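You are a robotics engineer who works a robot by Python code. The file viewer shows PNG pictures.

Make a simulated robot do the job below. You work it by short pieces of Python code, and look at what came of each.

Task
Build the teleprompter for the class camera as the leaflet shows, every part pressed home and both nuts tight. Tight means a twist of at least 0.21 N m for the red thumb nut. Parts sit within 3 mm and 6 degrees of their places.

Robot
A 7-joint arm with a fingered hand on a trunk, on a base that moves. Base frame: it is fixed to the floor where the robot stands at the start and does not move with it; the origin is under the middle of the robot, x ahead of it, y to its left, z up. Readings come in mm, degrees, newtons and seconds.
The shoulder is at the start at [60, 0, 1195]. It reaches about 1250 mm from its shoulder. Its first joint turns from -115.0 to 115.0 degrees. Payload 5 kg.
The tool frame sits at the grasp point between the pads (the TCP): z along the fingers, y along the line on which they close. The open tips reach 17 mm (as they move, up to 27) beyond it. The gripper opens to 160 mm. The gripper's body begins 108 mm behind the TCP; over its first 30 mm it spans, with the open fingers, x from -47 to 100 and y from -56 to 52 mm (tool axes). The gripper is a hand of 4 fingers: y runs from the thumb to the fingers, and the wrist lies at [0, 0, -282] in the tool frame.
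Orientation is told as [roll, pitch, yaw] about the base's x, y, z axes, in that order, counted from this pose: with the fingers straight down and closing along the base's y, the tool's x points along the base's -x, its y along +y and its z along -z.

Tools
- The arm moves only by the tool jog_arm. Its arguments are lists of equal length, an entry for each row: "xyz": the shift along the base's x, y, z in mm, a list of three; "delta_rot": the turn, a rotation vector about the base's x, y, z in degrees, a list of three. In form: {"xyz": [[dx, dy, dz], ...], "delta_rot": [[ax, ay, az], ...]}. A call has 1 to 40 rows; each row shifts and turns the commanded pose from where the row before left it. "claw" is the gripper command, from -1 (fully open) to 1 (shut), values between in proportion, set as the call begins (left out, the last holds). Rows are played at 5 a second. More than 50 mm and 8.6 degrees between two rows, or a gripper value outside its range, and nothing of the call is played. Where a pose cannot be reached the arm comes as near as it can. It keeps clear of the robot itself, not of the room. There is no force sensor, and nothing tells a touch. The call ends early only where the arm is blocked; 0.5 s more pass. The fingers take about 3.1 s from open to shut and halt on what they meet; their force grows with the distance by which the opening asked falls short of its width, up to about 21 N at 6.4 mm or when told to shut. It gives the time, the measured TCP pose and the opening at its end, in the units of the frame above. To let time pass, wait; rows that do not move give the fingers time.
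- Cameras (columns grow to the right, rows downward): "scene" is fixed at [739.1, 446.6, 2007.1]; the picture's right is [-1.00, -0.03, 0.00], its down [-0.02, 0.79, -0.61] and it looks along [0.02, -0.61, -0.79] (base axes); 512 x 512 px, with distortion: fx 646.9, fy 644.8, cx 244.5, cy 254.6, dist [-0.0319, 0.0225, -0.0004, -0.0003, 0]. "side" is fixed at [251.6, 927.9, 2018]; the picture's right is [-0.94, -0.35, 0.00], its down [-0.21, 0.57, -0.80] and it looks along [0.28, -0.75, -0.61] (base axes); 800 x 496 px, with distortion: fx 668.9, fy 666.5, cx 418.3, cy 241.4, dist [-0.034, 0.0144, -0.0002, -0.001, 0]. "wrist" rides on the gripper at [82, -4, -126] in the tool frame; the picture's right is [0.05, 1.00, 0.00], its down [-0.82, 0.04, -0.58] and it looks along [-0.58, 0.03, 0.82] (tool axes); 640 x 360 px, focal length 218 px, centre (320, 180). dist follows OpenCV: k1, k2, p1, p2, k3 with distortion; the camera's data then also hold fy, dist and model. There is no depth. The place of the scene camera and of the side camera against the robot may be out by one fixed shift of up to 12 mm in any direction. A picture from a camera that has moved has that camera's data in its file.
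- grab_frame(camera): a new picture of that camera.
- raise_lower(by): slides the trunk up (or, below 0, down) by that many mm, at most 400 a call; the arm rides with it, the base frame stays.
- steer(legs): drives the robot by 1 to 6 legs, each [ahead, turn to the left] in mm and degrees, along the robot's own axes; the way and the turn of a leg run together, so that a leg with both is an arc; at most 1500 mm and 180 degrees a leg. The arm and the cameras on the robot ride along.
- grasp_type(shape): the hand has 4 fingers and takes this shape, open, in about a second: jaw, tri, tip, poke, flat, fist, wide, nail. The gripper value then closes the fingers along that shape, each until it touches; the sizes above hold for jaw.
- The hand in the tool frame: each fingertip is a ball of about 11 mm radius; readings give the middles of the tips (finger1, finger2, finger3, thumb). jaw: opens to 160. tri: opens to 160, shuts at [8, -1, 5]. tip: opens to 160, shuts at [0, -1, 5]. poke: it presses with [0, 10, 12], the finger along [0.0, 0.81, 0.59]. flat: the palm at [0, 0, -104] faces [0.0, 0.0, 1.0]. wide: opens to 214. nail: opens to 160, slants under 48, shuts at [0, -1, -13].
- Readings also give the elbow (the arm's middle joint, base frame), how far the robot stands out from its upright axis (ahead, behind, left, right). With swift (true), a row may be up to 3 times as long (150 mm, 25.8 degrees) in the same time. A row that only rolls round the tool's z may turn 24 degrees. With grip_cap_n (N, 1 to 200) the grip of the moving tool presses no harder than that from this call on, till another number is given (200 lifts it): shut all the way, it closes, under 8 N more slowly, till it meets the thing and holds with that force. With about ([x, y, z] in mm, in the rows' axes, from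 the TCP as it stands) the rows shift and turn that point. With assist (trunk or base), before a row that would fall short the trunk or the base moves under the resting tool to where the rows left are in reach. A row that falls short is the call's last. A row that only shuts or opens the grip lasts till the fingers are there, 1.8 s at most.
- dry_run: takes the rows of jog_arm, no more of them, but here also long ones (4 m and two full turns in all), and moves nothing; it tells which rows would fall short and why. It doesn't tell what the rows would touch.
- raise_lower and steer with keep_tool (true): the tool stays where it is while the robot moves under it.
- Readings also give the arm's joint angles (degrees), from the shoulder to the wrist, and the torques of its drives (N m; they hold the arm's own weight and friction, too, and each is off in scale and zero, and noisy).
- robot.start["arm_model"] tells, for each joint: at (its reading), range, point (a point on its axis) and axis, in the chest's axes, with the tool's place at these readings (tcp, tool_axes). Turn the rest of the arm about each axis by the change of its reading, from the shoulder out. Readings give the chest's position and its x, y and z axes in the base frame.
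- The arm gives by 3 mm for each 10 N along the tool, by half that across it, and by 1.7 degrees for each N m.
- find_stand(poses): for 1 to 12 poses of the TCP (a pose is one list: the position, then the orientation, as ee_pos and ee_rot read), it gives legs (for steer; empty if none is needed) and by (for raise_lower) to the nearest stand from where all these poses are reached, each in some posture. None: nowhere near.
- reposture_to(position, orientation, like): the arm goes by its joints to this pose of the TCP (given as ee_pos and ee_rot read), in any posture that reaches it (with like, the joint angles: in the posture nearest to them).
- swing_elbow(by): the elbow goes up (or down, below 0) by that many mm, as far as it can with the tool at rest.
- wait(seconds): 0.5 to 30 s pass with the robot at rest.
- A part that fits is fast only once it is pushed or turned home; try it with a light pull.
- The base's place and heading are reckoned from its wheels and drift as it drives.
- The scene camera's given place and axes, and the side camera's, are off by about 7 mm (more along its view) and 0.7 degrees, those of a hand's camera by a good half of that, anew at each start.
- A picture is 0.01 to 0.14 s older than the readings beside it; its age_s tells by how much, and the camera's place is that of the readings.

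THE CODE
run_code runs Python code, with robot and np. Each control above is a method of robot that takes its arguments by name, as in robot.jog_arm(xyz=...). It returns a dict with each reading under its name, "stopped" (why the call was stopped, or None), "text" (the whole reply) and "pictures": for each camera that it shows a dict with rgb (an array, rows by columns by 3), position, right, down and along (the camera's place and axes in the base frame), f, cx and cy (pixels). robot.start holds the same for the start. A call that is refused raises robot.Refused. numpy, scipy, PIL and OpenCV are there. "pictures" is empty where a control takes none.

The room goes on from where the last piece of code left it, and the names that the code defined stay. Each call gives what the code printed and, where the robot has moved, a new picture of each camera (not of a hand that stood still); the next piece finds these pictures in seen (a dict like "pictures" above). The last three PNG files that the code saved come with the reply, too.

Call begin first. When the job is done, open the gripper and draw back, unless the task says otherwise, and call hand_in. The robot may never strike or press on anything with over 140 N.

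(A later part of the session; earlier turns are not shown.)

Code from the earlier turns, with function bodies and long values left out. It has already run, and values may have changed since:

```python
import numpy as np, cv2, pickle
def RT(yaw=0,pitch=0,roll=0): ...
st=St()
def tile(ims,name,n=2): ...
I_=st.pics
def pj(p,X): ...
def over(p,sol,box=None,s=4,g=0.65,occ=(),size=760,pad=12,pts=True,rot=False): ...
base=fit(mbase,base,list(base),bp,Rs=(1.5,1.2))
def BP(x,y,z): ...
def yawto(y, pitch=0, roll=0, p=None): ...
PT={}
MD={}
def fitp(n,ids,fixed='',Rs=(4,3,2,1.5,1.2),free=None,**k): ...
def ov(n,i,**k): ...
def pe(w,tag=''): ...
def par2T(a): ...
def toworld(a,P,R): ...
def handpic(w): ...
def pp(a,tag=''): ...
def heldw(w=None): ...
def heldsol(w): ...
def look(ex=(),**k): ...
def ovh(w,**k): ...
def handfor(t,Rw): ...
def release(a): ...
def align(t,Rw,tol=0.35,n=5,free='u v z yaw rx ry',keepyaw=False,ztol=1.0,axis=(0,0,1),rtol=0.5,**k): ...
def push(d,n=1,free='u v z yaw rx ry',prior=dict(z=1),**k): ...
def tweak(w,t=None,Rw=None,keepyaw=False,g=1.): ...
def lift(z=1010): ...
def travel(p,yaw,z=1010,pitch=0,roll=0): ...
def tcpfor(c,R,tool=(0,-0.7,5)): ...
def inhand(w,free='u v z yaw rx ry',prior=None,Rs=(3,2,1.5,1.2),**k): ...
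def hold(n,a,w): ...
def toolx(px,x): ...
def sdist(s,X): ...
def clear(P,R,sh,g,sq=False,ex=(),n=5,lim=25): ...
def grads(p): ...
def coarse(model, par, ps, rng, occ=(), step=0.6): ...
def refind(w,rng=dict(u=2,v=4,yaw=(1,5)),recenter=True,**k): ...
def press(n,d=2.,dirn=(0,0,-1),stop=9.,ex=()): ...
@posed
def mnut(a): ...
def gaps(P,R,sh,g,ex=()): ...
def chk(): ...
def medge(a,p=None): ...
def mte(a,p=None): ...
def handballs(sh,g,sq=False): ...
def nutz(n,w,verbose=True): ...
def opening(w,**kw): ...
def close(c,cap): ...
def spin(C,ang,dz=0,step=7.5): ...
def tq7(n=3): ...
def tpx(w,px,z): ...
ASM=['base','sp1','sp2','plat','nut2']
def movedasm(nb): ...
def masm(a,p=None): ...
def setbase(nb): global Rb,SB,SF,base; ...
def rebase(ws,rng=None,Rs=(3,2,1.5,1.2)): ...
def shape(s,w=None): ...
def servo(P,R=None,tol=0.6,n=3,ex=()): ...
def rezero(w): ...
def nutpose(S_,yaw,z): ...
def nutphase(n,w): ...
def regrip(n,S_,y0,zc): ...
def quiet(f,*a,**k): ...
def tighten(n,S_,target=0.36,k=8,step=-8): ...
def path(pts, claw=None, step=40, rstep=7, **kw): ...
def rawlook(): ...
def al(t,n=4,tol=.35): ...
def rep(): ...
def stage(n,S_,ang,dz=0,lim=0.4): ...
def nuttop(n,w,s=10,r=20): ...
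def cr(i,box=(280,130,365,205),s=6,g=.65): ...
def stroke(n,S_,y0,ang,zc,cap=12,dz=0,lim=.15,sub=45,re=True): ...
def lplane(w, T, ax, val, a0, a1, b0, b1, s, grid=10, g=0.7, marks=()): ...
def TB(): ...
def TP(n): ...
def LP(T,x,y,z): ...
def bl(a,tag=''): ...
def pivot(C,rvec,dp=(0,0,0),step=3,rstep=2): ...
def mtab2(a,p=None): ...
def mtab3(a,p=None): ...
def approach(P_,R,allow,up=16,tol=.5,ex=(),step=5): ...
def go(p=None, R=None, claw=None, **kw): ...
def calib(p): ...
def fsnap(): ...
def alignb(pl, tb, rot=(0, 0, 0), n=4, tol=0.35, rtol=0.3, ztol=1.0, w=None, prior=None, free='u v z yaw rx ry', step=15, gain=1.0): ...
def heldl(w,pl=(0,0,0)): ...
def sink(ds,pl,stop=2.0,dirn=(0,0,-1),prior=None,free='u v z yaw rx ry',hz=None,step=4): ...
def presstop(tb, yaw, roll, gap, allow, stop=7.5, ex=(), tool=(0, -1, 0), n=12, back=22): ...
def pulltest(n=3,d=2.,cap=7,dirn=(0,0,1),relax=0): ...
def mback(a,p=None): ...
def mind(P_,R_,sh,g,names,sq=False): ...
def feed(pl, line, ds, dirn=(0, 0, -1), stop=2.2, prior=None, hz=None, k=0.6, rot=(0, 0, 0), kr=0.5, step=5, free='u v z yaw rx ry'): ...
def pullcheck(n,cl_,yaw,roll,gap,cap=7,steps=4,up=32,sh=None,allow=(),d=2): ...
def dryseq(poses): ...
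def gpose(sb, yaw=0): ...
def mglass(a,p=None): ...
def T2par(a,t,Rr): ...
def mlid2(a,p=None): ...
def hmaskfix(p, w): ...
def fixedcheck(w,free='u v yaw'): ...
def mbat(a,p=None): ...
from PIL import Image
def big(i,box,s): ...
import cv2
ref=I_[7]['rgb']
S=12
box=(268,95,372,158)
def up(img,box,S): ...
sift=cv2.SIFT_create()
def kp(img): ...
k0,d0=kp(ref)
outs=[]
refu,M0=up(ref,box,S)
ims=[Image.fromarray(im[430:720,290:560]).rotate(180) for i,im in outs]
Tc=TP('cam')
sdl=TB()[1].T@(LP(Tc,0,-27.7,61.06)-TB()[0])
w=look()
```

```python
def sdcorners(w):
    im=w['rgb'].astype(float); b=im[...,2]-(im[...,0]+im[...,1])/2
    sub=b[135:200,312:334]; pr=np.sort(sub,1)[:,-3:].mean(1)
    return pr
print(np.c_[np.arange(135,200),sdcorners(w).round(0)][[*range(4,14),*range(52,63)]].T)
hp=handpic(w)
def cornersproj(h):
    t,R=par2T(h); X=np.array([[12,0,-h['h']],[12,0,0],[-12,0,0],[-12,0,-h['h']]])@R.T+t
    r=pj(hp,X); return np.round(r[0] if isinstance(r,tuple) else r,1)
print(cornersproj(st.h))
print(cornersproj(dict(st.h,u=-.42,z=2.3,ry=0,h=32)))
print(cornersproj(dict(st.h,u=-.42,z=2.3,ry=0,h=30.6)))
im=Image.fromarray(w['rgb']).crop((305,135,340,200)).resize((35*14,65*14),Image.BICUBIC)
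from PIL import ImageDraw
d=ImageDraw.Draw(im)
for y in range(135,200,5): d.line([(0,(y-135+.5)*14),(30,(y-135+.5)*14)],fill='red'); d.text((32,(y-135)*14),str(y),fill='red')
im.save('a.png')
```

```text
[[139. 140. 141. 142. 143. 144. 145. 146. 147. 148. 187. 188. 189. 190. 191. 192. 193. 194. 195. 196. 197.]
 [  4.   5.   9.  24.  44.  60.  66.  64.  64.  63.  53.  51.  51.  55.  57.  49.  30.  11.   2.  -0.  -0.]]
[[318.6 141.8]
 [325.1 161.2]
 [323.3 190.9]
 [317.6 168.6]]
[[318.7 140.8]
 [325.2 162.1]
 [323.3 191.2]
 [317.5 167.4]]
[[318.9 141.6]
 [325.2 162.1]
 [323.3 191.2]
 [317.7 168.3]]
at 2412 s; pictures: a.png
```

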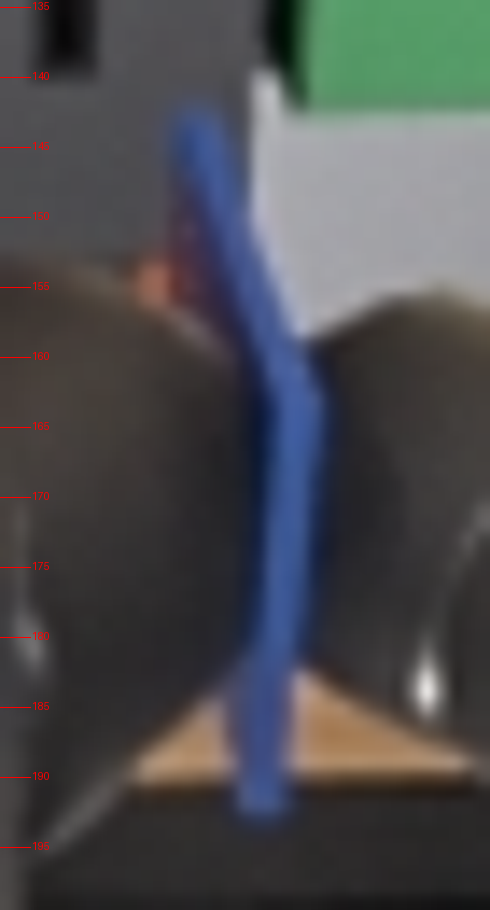

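```python
st.h.update(u=.2,z=2.3,ry=0,h=30.6); st.h0=dict(st.h); print(cornersproj(st.h))
FRS='v yaw rx'; PRS=dict(v=1,yaw=1,rx=2)
inhand(w,free=FRS,prior=PRS); st.h0=dict(st.h)
plsd=(0,0,-30.6)
w=alignb(plsd,(sdl[0],sdl[1],sdl[2]+12),rot=(0,0,-.42),n=2,w=w,free=FRS,prior=PRS,rtol=.6)
st.allow={'cam','bat'}
w=alignb(plsd,(sdl[0],sdl[1],sdl[2]+2.5),rot=(0,0,-.42),n=4,w=w,free=FRS,prior=PRS,rtol=.6,step=5); pe(w)
tile([cr(w,(295,125,345,185),12),over(w,heldsol(w)+MD['cam'](PT['cam'])[2:3],size=700,g='auto',pad=6)],'a.png',2)
```

```text
[[318.9 142.4]
 [325.1 162.9]
 [323.2 191.9]
 [317.7 169. ]]
fit n=22 med|e|=0.33 in=0.64: v 1.33(0.22), yaw 180.43(0.72), rx -7.90(0.82)
  ab 1080 e [  1.2    1.12 -43.06] r [ 1.16 -0.38 -0.1 ] hz 2.3 0.0
  ab 1081 e [-0.58 -1.1  -0.28] r [-0.6   0.07 -0.11] hz 2.3 0.0
  ab 1082 e [-0.11 -0.09 -0.26] r [-0.41  0.31  0.36] hz 2.3 0.0
  ab 1082 e [-0.11 -0.09 -9.76] r [-0.41  0.31  0.36] hz 2.3 0.0
  ab 1083 e [ 0.76 -0.24 -0.66] r [-0.11 -0.22  0.06] hz 2.3 0.0
  ab 1084 e [-0.58  0.28  0.24] r [ 0.05 -0.29  0.15] hz 2.3 0.0
  ab 1085 e [0.06 0.36 0.06] r [ 0.24 -0.27  0.07] hz 2.3 0.0
  ab 1086 e [-0.42 -0.19 -0.05] r [0.05 0.25 0.06] hz 2.3 0.0
 1086 P [901.88 113.14 933.08] ypr [-177.3     0.25    8.21] P-cp [-0.05  1.03  6.85] read-P [0.51 0.91 0.52] gap 0.0
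at 2419 s; pictures: scene, wrist, side, a.png
```

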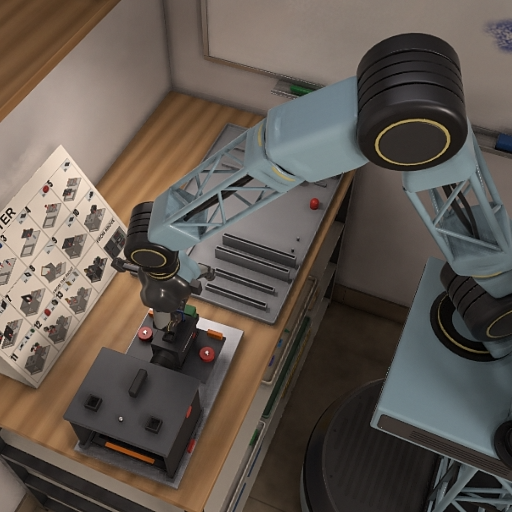

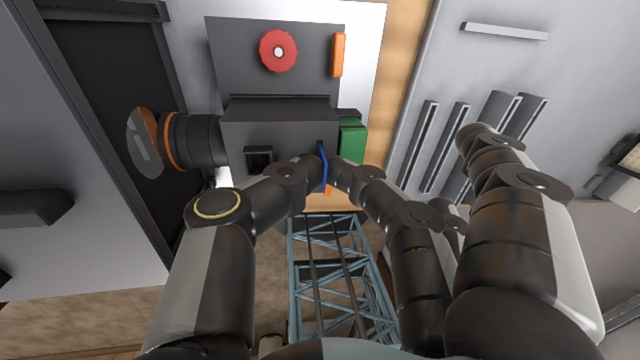

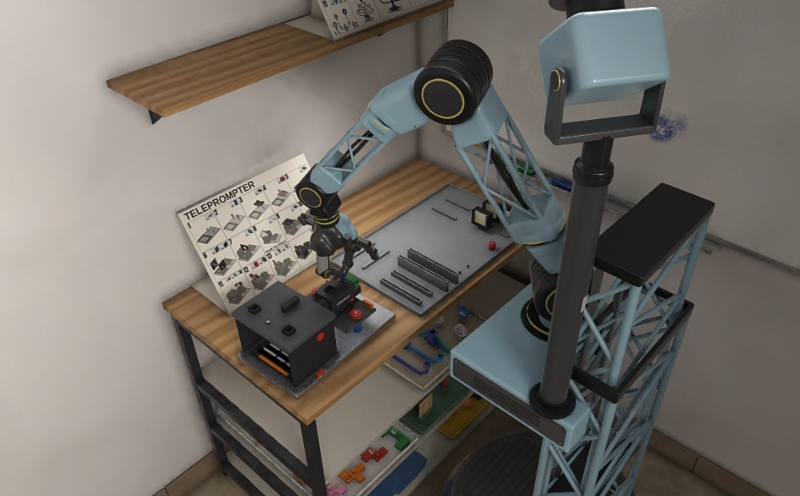

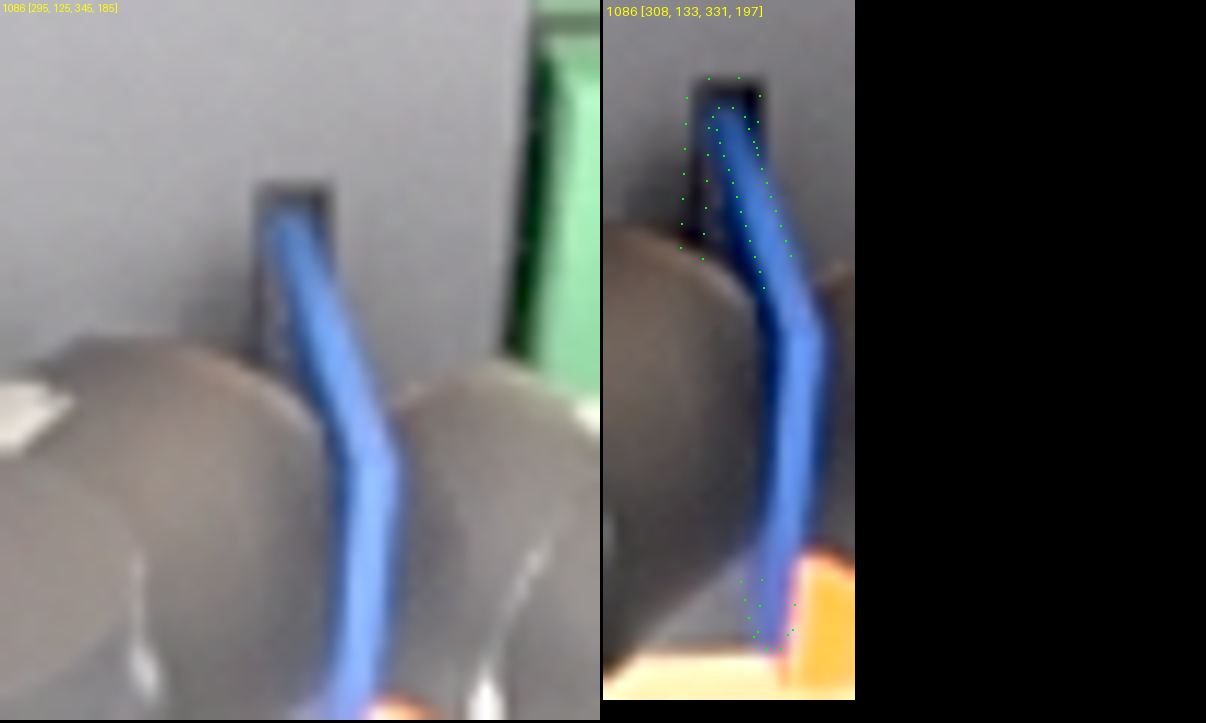

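```python
sdl2=sdl+[0,-.3,0]
w=feed(plsd,sdl2,[1.5,1.5,1.5,1.5,2,2,1.5],stop=1.8,prior=PRS,free=FRS,rot=(0,0,-.42),kr=.3)
tile([cr(w,(295,125,355,200),10)],'a.png',1)
```

```text
1087 pt [   0.8 -197.4  109.2] rot [ 0.  -0.3 -0.5] give [0.2 0.4 0.3] hz 2.3 0.0 [-29.26 -11.99]
1088 pt [  -0.  -197.7  107.1] rot [-0.2 -0.2 -0.4] give [-0.4  0.5 -0.3] hz 2.3 0.0 [-28.17 -11.66]
1089 pt [   0.5 -198.1  105.4] rot [-0.  -0.3 -0.2] give [-0.1  0.1 -0.5] hz 2.3 0.0 [-29.71 -11.69]
1090 pt [   0.6 -198.   104.1] rot [ 0.2 -0.3 -0.2] give [ 0.  -0.1 -0.2] hz 2.3 0.0 [-29.46 -11.57]
1091 pt [  -0.2 -198.5  102.6] rot [-0.7  0.2 -0.3] give [-0.5 -0.2  0.2] hz 2.3 0.0 [-29.32 -11.4 ]
1092 pt [  -0.1 -198.2  100.5] rot [-0.5  0.2 -0.5] give [-0.7 -0.2  0.2] hz 2.3 0.0 [-29.58 -11.77]
1093 pt [   0.3 -198.1  100.1] rot [ 0.6 -0.1 -0.2] give [-0.7 -0.6  1.2] hz 2.3 0.0 [-27.38 -11.14]
at 2427 s; pictures: scene, wrist, side, a.png
```

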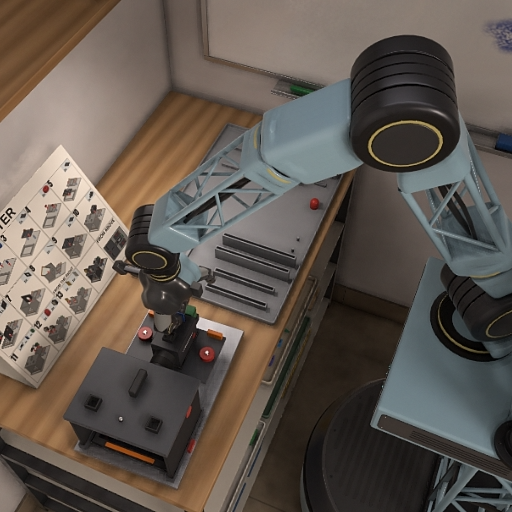

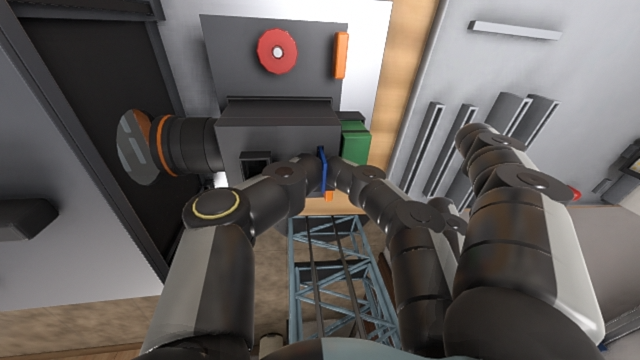

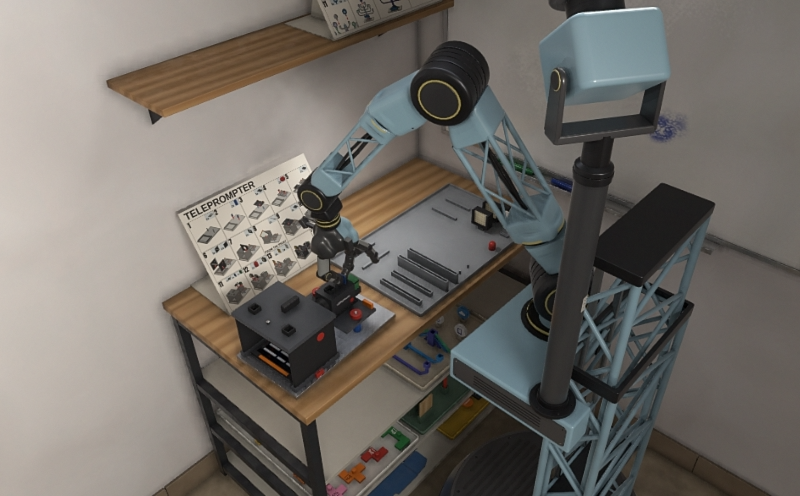

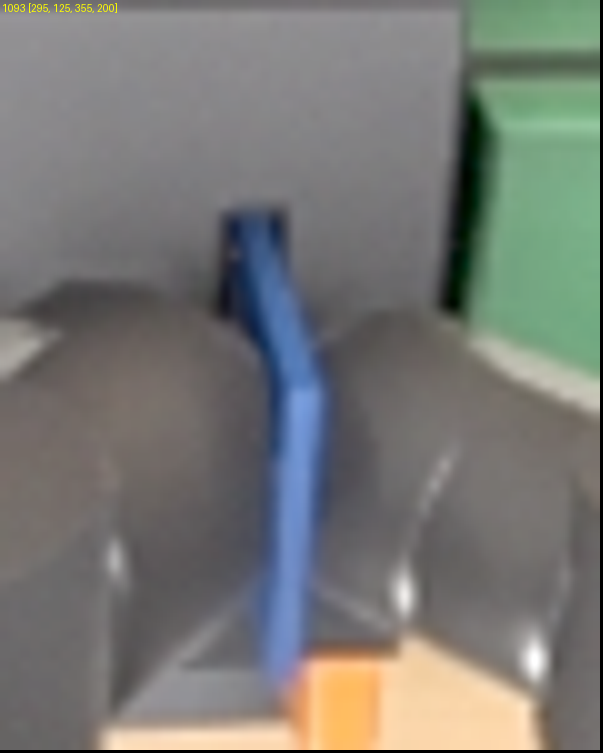

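```python
go(st.cp+[0,0,1.2],step=3); w=look(); par=heldw(w); opening(14,grip_cap_n=200); release(par); st.allow={'cam','sd','bat'}
go(st.cp+[0,0,32],step=8); st.allow=set(); w=look(['sd']); ids=[w['id']]
go(st.cp+[-25,25,5]); w=look(['sd']); ids.append(w['id'])
yawto(-135,0,0,BP(0,-215,175)); w=look(['sd']); ids.append(w['id'])
yawto(-87,0,0,BP(0,-215,175)); w=look(['sd']); ids.append(w['id'])
fitp('sd',ids,free='u v z yaw rx ry',Rs=(6,4,3,2,1.5,1.2),prior=dict(u=2,v=2,z=10,yaw=2,rx=4,ry=3)); print(bl(PT['sd']))
tile([ov('sd',i) for i in ids],'a.png',4)
```

```text
sd fit n=106 med|e|=0.16 in=0.78: u 901.31(0.17), v 111.17(0.17), z 917.70(0.59), yaw 2.87(0.56), rx -2.52(1.30), ry -0.17(1.10)
 local [   0.18 -198.41  123.16] rot [-2.52 -0.03 -0.62]
(array([   0.18, -198.41,  123.16]), array([-2.52, -0.03, -0.62]))
at 2438 s; pictures: scene, wrist, side, a.png
```

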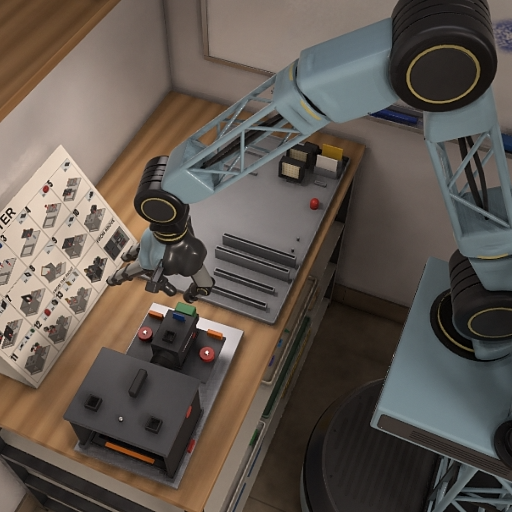

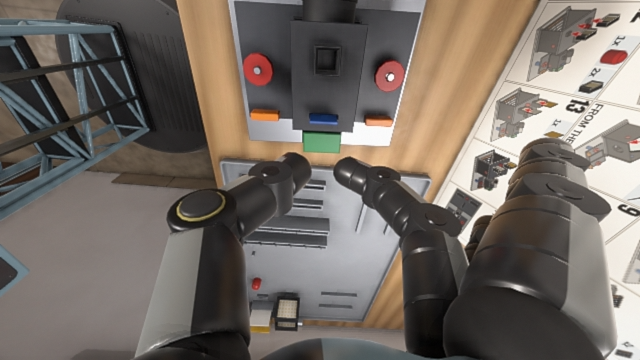

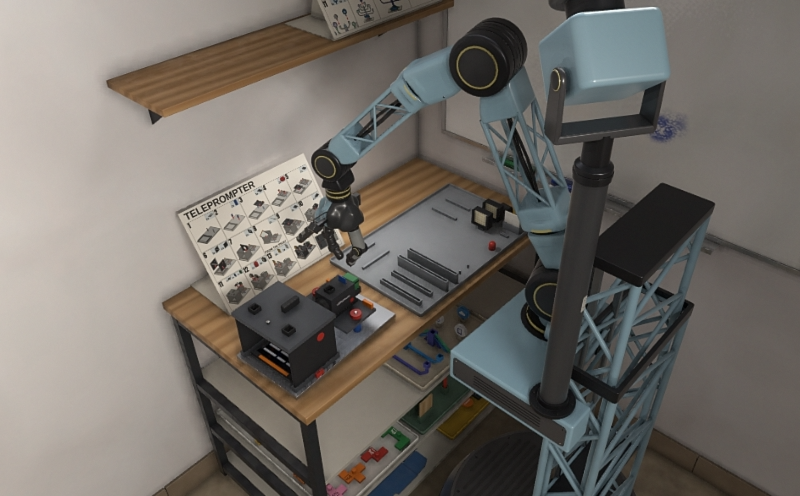

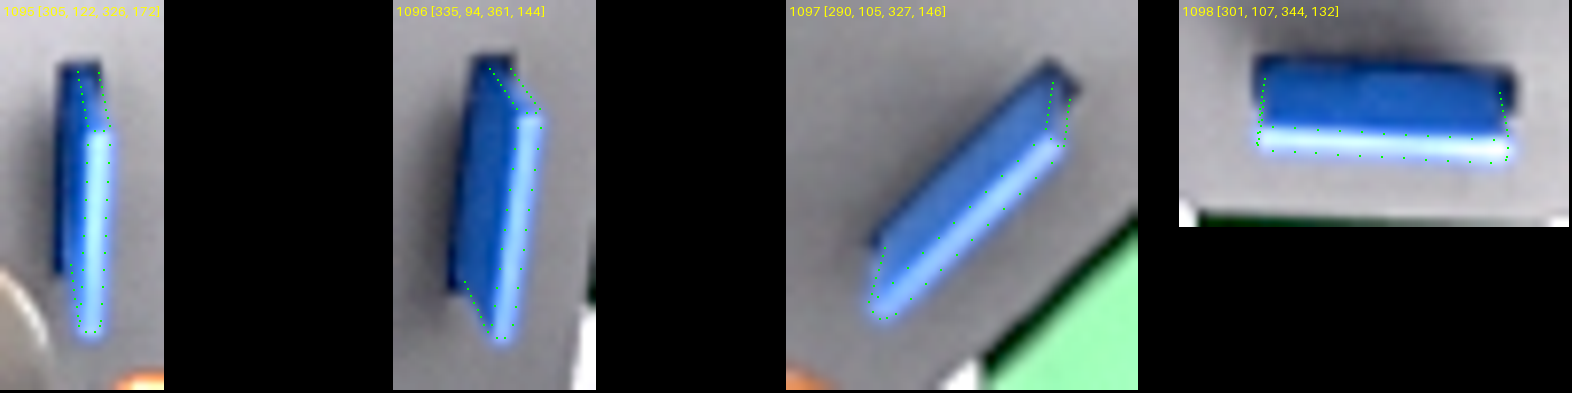

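```python
ASM.append('sd'); PT['sd']['h']=30.6
w=presstop((0.3,-198.2,123.2),-90.4,4.5,3,{'sd','cam','bat'},stop=6,ex=['sd'],tool=(0,-2.5,17))
```

```text
servo 1099 [  0.01  -0.85 -22.98] [ 0.39 -0.45  0.08]
  servo 1100 [-0.57 -0.71  0.59] [ 0.21 -0.06  0.08]
  servo 1101 [ 0.26 -0.48  0.87] [ 0.22 -0.05  0.07]
1103 P [903.3  110.38 955.78] give 0.5 tips [0.7 6.9 5.3] [ 0.3 -9.4  2.3] tq [-27.   -12.39]
1104 P [902.52 110.21 953.22] give -0.4 tips [0.7 6.9 5.3] [ 0.3 -9.4  2.3] tq [-27.8  -12.57]
1105 P [902.67 110.47 951.62] give -0.3 tips [0.7 6.9 5.3] [ 0.3 -9.4  2.3] tq [-27.17 -12.01]
1106 P [902.72 110.47 950.77] give 0.5 tips [0.7 6.9 5.3] [ 0.3 -9.4  2.3] tq [-27.18 -11.67]
1107 P [902.85 110.57 948.51] give -0.0 tips [0.7 6.9 5.3] [ 0.3 -9.4  2.3] tq [-27.58 -11.93]
1108 P [902.8  110.63 946.5 ] give -0.3 tips [0.7 6.9 5.3] [ 0.3 -9.4  2.3] tq [-27.73 -12.12]
1109 P [902.96 110.45 945.32] give 0.2 tips [0.7 6.9 5.3] [ 0.3 -9.4  2.3] tq [-27.44 -12.03]
1110 P [902.26 110.6  942.75] give -0.7 tips [0.7 6.9 5.3] [ 0.3 -9.4  2.3] tq [-27.48 -12.17]
1111 P [902.21 110.71 941.87] give 0.1 tips [0.7 6.9 5.3] [ 0.3 -9.4  2.3] tq [-27.89 -12.38]
1112 P [902.72 110.01 940.14] give 0.1 tips [0.7 6.9 5.3] [ 0.3 -9.4  2.3] tq [-27.32 -11.91]
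1113 P [902.85 110.19 938.57] give 0.2 tips [0.7 6.9 5.3] [ 0.3 -9.4  2.3] tq [-27.85 -12.27]
1114 P [901.58 110.86 937.67] give 1.0 tips [0.7 6.9 5.3] [ 0.3 -9.4  2.3] tq [-27.07 -11.84]
at 2460 s; pictures: scene, wrist, side
```

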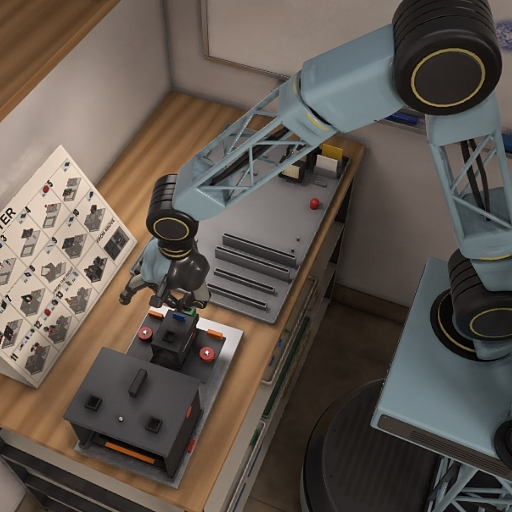

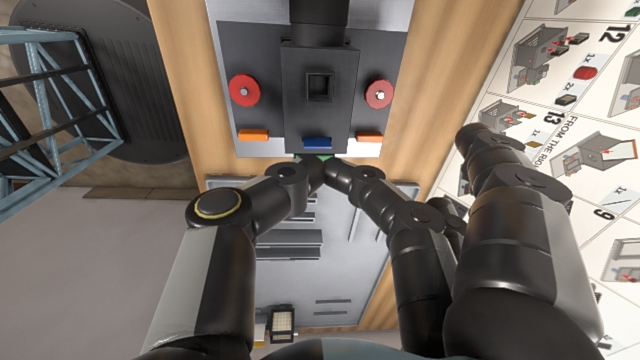

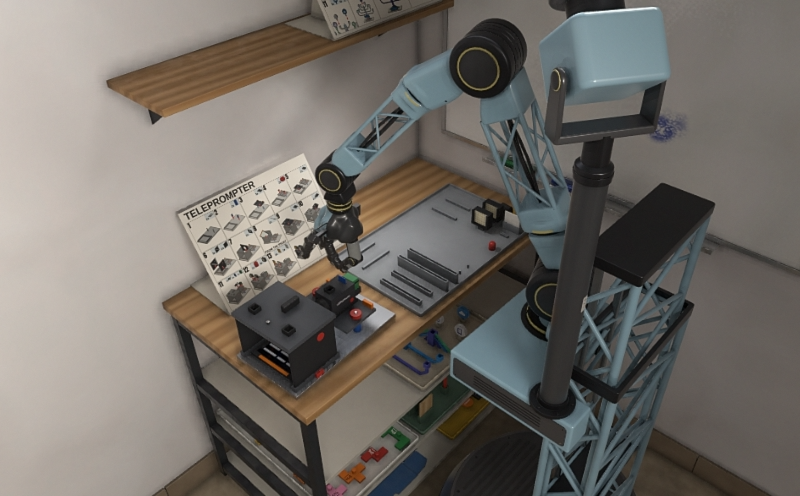

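```python
w=presstop((0.3,-198.2,123.2),-90.4,4.5,3,{'sd','cam','bat'},stop=6,ex=['sd'],tool=(0,-1.3,0),n=14)
w=look(['sd']); ids=[w['id']]
go(st.cp+[0,-20,15]); w=look(['sd']); ids.append(w['id'])
yawto(-125,0,0,BP(0,-215,170)); w=look(['sd']); ids.append(w['id'])
fitp('sd',ids,free='u v z yaw rx ry',Rs=(6,4,3,2,1.5,1.2),prior=dict(u=2,v=2,z=10,yaw=2,rx=2,ry=2))
tile([ov('sd',i) for i in ids],'a.png',4)
```

```text
servo 1115 [  0.16  -0.82 -22.88] [ 0.23 -0.04  0.08]
  servo 1116 [-0.53  1.36  0.61] [ 0.25 -0.1   0.1 ]
  servo 1117 [ 0.01 -0.64 -0.73] [ 0.24 -0.12  0.06]
1119 P [902.93 112.41 938.85] give 0.4 tips [0.7 6.9 5.3] [ 0.3 -9.4  2.3] tq [-27.93 -11.78]
1120 P [903.01 112.67 937.61] give 0.9 tips [0.7 6.9 5.3] [ 0.3 -9.4  2.3] tq [-27.45 -12.09]
1121 P [902.91 112.9  937.23] give 2.2 tips [0.7 6.9 5.3] [ 0.3 -9.4  2.3] tq [-25.43 -10.54]
1122 P [902.43 112.   936.74] give 3.4 tips [0.  7.4 5.2] [ 0.3 -9.4  2.3] tq [-24.08  -9.24]
1123 P [902.43 112.35 936.45] give 4.8 tips [0.  7.4 5.2] [ 0.3 -9.4  2.3] tq [-23.    -9.41]
1124 P [902.3  112.49 936.33] give 6.4 tips [0.  7.4 5.2] [ 0.7 -9.4  1.9] tq [-20.52  -8.6 ]
sd fit n=75 med|e|=0.17 in=0.77: u 901.36(0.15), v 111.48(0.24), z 918.36(0.61), yaw 2.76(0.88), rx -2.43(1.60), ry 0.81(1.00)
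at 2479 s; pictures: scene, wrist, side, a.png
```

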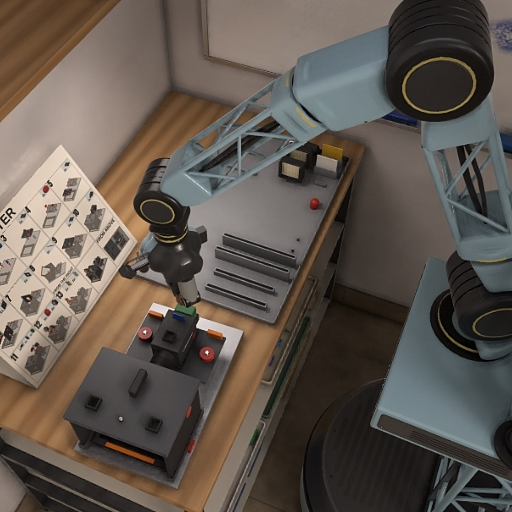

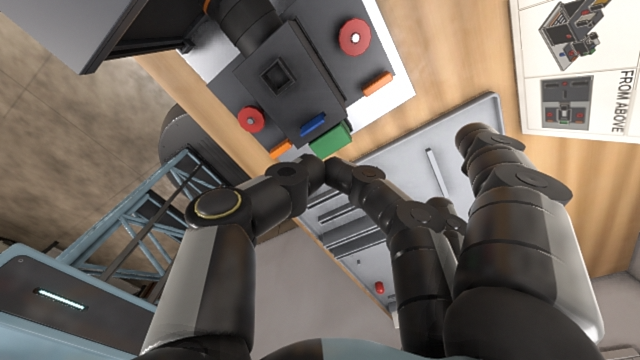

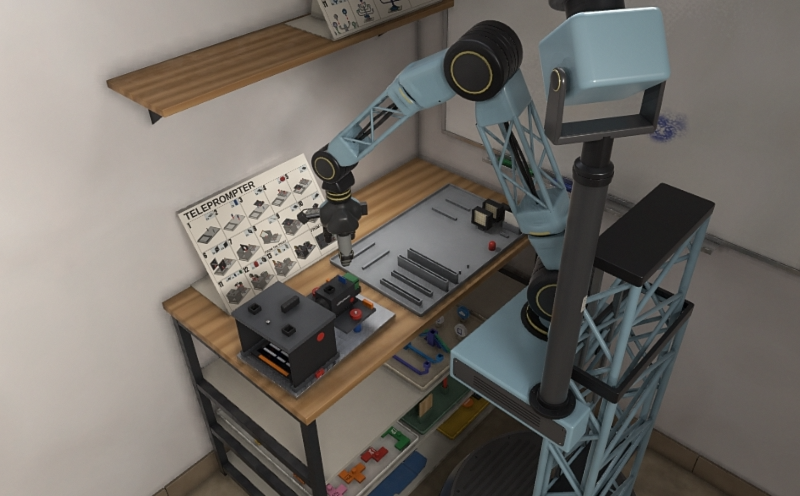

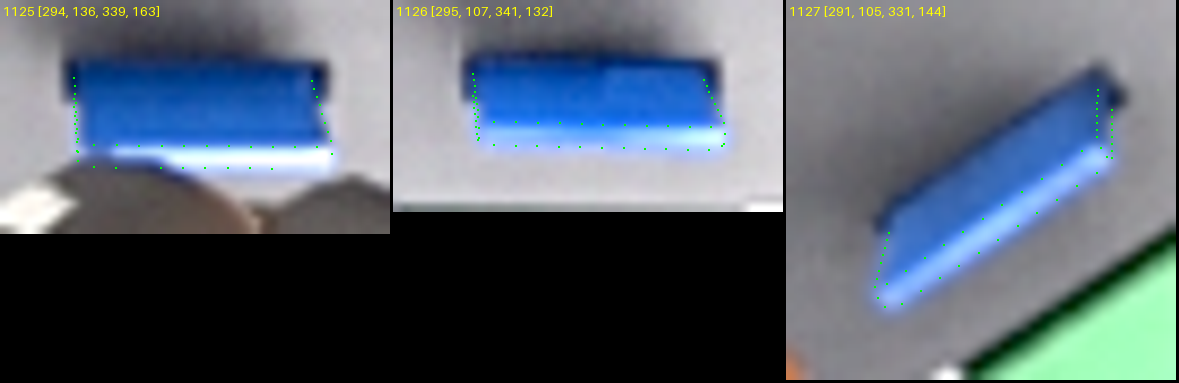

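```python
tile([big(7,(160,25,270,150),6),big(7,(40,20,165,145),6)],'a.png',2)
best=[]
for i in [8,9,10,11,12,13]:
    best.append(Image.fromarray(I_[i]['rgb']).rotate(180))
tile(best,'b.png',2)
```

```text
at 2479 s; pictures: a.png, b.png
```

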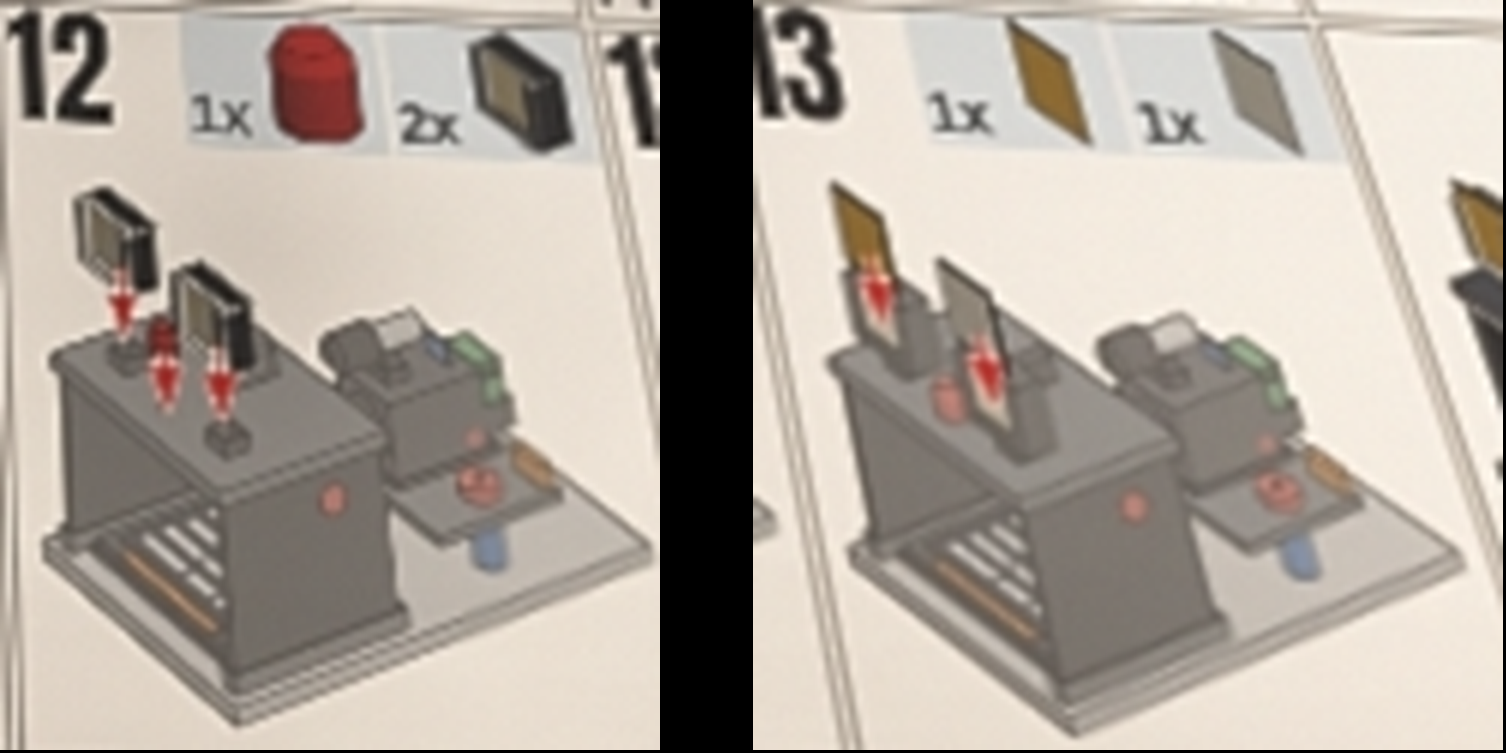

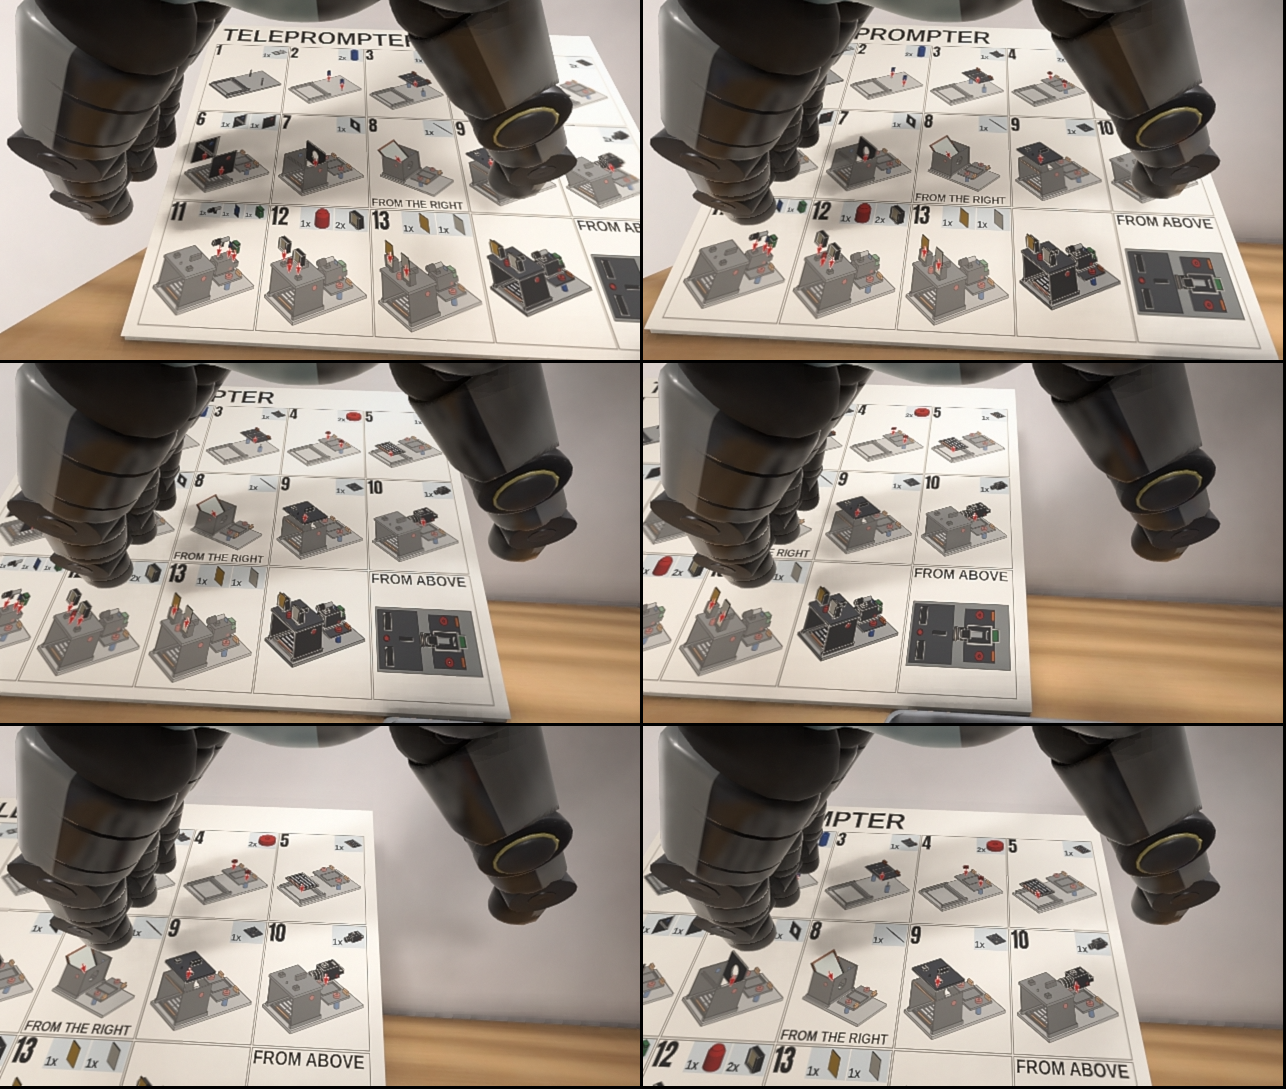

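```python
PT['sd'].update(rx=0,ry=0); fitp('sd',ids,free='u v z yaw'); print(bl(PT['sd'])); sd0=dict(PT['sd'])
opening(14,grip_cap_n=200)
R=RT(PT['cam']['yaw']-180,0,6)
c=np.array([PT['sd']['u'],PT['sd']['v'],BP(0,0,107.9)[2]+14.8])
P_=tcpfor(c,R,(0,-1,5)); print(P_-BP(0,0,107.9)); clear(P_,R,'tip',14)
yawto(PT['cam']['yaw']-180,0,6,P_+[0,0,30]); w=approach(P_,R,{'sd','cam','bat'},up=14,ex=['sd'])
close(0,7); w=look(['sd']); pe(w); e0=w['P']-st.cp; ws=[w]
for i in range(3):
    go(st.cp+[0,0,1.5],step=3); w=look(['sd']); ws.append(w); print((w['P']-st.cp-e0).round(1),st.tq[[1,3]],st.tips[1],st.tips[3])
tile([over(x,MD['sd'](sd0),size=500,g='auto',pad=6) for x in ws],'a.png',4)
```

```text
sd fit n=77 med|e|=0.16 in=0.81: u 901.56(0.12), v 111.48(0.26), z 918.29(0.67), yaw 3.18(0.90)
 local [   0.46 -198.12  123.75] rot [ 0.    0.   -0.31]
(array([   0.46, -198.12,  123.75]), array([ 0.  ,  0.  , -0.31]))
[  12.53 -198.19   19.88]
clear: cam/thumb-tip 1.6, sd/thumb-tip 5.6, bat/f2-tip 9.1
  servo 1128 [  0.07   0.15 -23.47] [-0.08 -0.28  0.12]
  servo 1129 [ 0.07 -0.1   0.23] [-0.21  0.1   0.01]
 1131 P [901.17 112.06 923.4 ] ypr [-177.04    0.15    5.64] P-cp [-0.67  0.5   8.19] read-P [0.6  0.55 0.8 ] gap 14.7
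miss [ 0.41 -1.05 -1.09]
 1132 P [901.11 111.83 922.49] ypr [-176.98    0.16    5.69] P-cp [-0.73  0.27  7.28] read-P [1.11 0.21 0.41] gap 0.3
[ 0.5 -0.8 -0.6] [-28.77 -11.65] [-0.1  8.8  5.3] [  0.4 -12.6   3.2]
[ 0.4 -0.5 -0.7] [-28.97 -11.95] [-0.1  8.8  5.3] [  0.4 -12.6   3.2]
[ 0.6 -0.2 -1. ] [-28.26 -11.57] [-0.1  8.8  5.3] [  0.4 -12.6   3.2]
at 2492 s; pictures: scene, wrist, side, a.png
```

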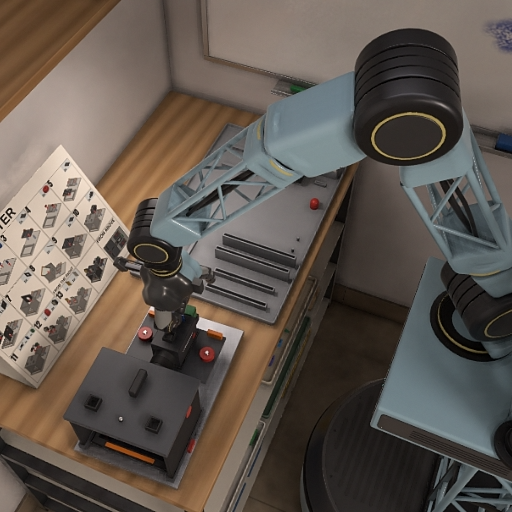

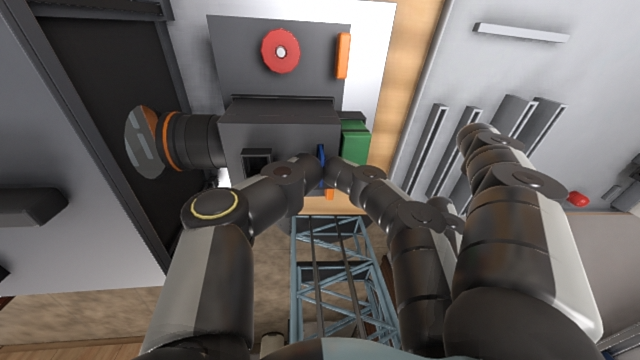

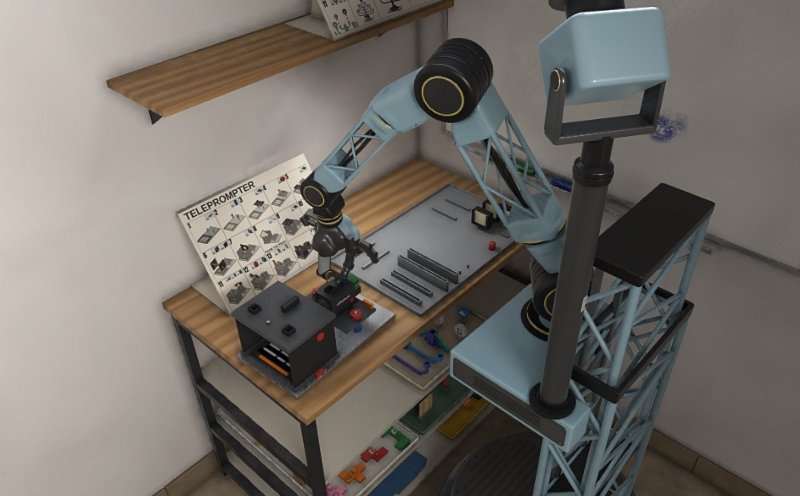

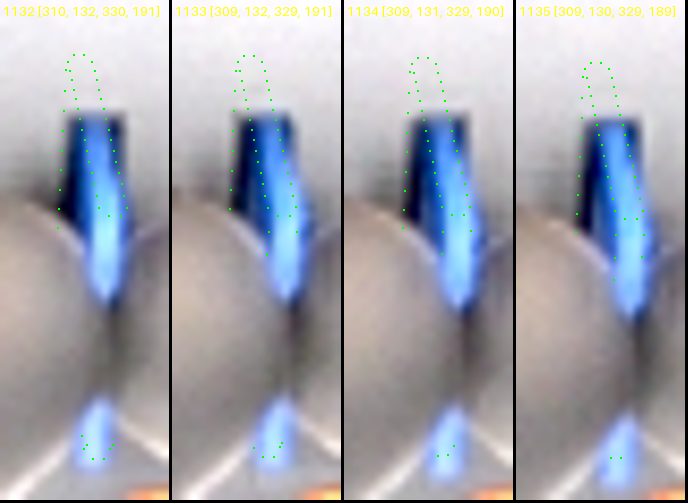

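```python
go(st.cp+[0,0,-4.5],step=3); opening(14,grip_cap_n=200); go(st.cp+[0,0,30],step=8); st.allow=set()
opening(3,grip_cap_n=200); yawto(base['yaw']-90.4,0,4.5,BP(0,-198,175))
w=presstop((0.3,-198.1,123.5),-90.4,4.5,3,{'sd','cam','bat'},stop=10.5,ex=['sd'],tool=(0,-1.3,0),n=14)
```

```text
servo 1136 [  0.09   0.55 -24.09] [ 0.08 -0.05  0.09]
Traceback (most recent call last):
  File "code241", line 3, in <module>
    w=presstop((0.3,-198.1,123.5),-90.4,4.5,3,{'sd','cam','bat'},stop=10.5,ex=['sd'],tool=(0,-1.3,0),n=14)
  File "code155", line 5, in presstop
    yawto(base['yaw']+yaw,0,roll,P_+[0,0,22]); w=servo(P_+[0,0,6],R,n=3,tol=.6,ex=ex); st.allow=set(allow); go(st.cp+[0,0,-3],step=3); st.w=look(ex)
                                                 ~~~~~^^^^^^^^^^^^^^^^^^^^^^^^^^^^^^^
  File "code143", line 5, in go
    return go_chk(p,R,claw,**kw)
RuntimeError: path would touch: (np.float64(-0.24576315821279948), 'sd', 'thumb-tip') at [902.79 112.11 935.35]
at 2508 s; pictures: scene, wrist, side
```

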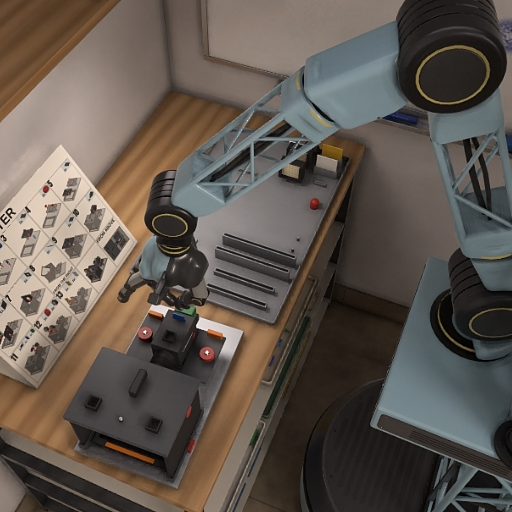

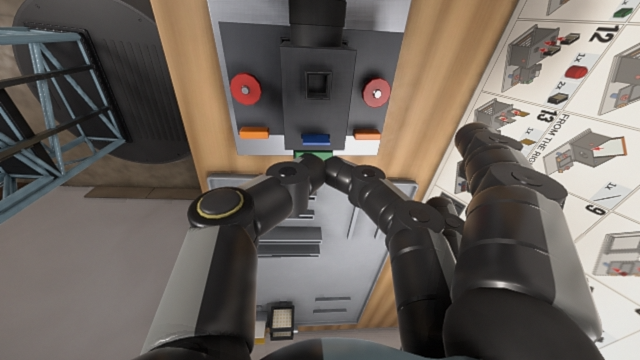

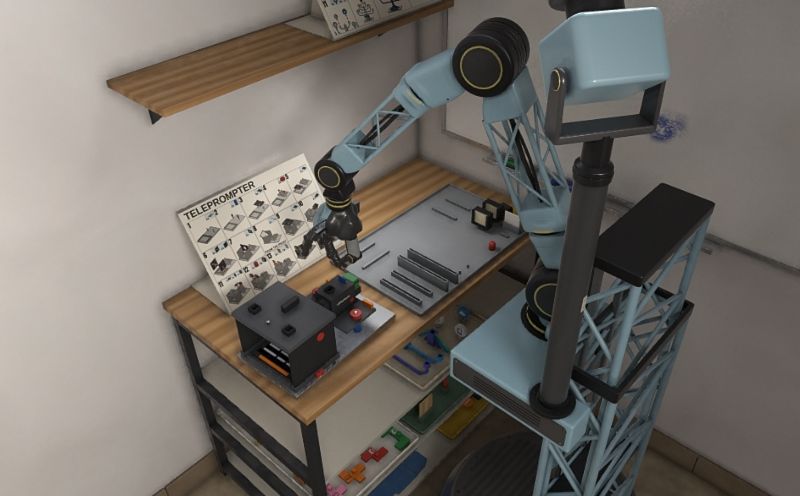

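```python
st.allow={'sd'}
w=presstop((0.3,-198.1,123.5),-90.4,4.5,3,{'sd','cam','bat'},stop=10.5,ex=['sd'],tool=(0,-1.3,0),n=14)
```

```text
servo 1137 [  0.13   0.53 -24.08] [ 0.09 -0.05  0.09]
  servo 1138 [ 0.22 -1.06 -0.26] [ 0.12 -0.1   0.08]
  servo 1139 [-0.23 -0.11 -0.21] [ 0.11 -0.06  0.11]
1141 P [902.86 111.01 938.71] give 0.2 tips [0.2 8.5 6.6] [ 0.1 -8.9  4.3] tq [-27.36 -12.21]
1142 P [902.34 110.55 937.71] give 0.9 tips [0.2 8.5 6.6] [-0.6 -9.6  2.5] tq [-25.26 -10.49]
1143 P [902.38 110.9  937.53] give 2.4 tips [0.2 8.5 6.6] [-0.6 -9.6  2.5] tq [-23.63  -9.66]
1144 P [902.32 111.2  937.37] give 4.0 tips [0.2 8.5 6.6] [ 0.  -8.6  2.4] tq [-23.22  -9.44]
1145 P [902.21 111.23 937.18] give 5.5 tips [0.2 8.5 6.6] [ 0.  -8.6  2.4] tq [-20.34  -8.21]
1146 P [902.2  110.93 936.88] give 6.9 tips [0.2 8.5 6.6] [ 0.  -8.6  2.4] tq [-19.59  -7.74]
1147 P [901.86 111.07 936.49] give 8.2 tips [0.2 8.5 6.6] [ 0.  -8.6  2.4] tq [-17.82  -6.66]
1148 P [902.   111.15 936.49] give 9.9 tips [0.2 8.5 6.6] [ 0.  -8.6  2.4] tq [-16.16  -6.72]
1149 P [902.09 111.08 936.28] give 11.4 tips [0.2 8.5 6.6] [ 0.  -8.6  2.4] tq [-14.52  -6.16]
at 2526 s; pictures: scene, wrist, side
```

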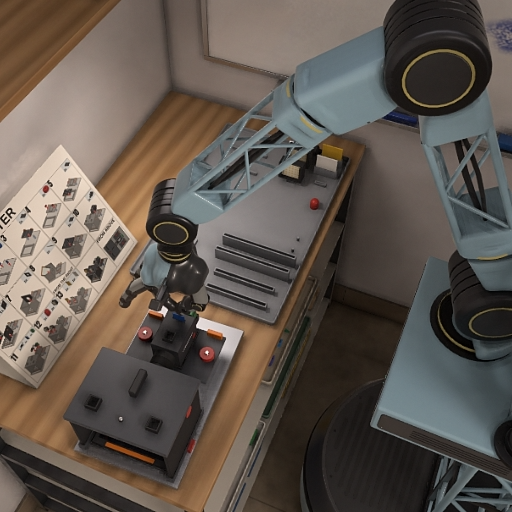

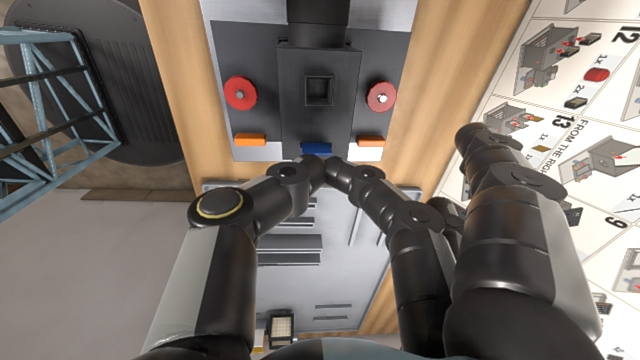

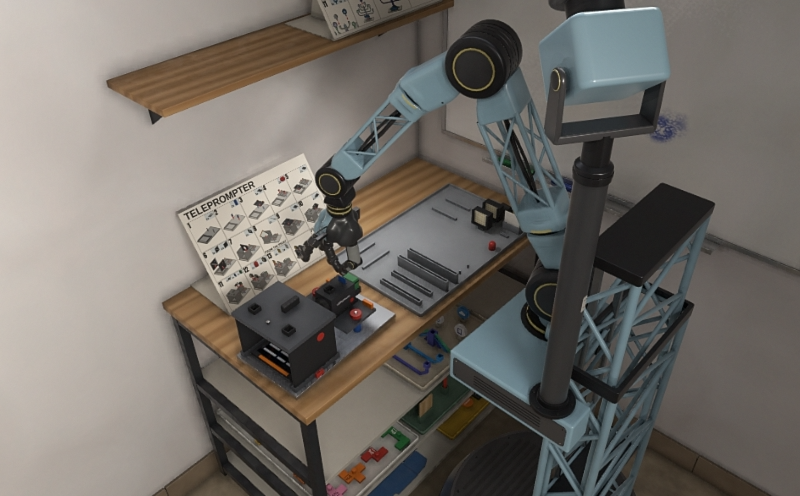

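```python
print({k:round(float(v),1) for k,v in PT['lid'].items()}); print(bl(PT['lid']))
for s in MD['lid'](PT['lid']): print({k:(np.round(v,1).tolist() if isinstance(v,np.ndarray) else v) for k,v in s.items() if k not in 'Rt'})
def gridim(i,box,s):
    im=Image.fromarray(I_[i]['rgb']).crop(box).resize(((box[2]-box[0])*s,(box[3]-box[1])*s),Image.LANCZOS).rotate(180); d=ImageDraw.Draw(im)
    for x in range(0,im.size[0],100): d.line([(x,0),(x,12)],fill='blue'); d.text((x+2,12),str(x),fill='blue')
    for y in range(0,im.size[1],100): d.line([(0,y),(12,y)],fill='blue'); d.text((14,y),str(y),fill='blue')
    return im
gridim(7,(158,25,268,125),10).save('a.png')
```

```text
{'u': 889.2, 'v': 309.2, 'z': 939.0, 'yaw': 3.4, 'w': 97.8, 'l': 74.1, 't': 1.4, 'py': 44.3, 'pr': 3.2, 'ph': 6.6, 'hw': 6.5, 'h0': -49.1, 'h1': -0.5, 'hh': 19.3, 'sx': 58.1, 'sy': 34.8, 'sw': 11.2, 'sh': 12.1, 'rx': 0.0, 'ry': 0.0, 'sl': 11.2}
 local [  0.12  -0.05 144.42] rot [ 0.    0.   -0.05]
(array([  0.12,  -0.05, 144.42]), array([ 0.  ,  0.  , -0.05]))
{'k': 'b', 'lo': [-97.8, -74.1, -10.9], 'hi': [97.8, 74.1, 0.0], 'e': 'all'}
{'k': 'c', 'c': [0.0, 44.3], 'r': 3.1523777195138427, 'z0': 0, 'z1': 6.616558886284021, 'e': 't'}
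{'k': 'b', 'lo': [-6.5, -49.1, 0.0], 'hi': [6.5, -0.5, 19.3], 'e': 'all'}
{'k': 'b', 'lo': [-69.3, 23.6, 0.0], 'hi': [-46.9, 46.0, 12.1], 'e': 'all'}
{'k': 'b', 'lo': [46.9, 23.6, 0.0], 'hi': [69.3, 46.0, 12.1], 'e': 'all'}
at 2526 s; pictures: a.png
```

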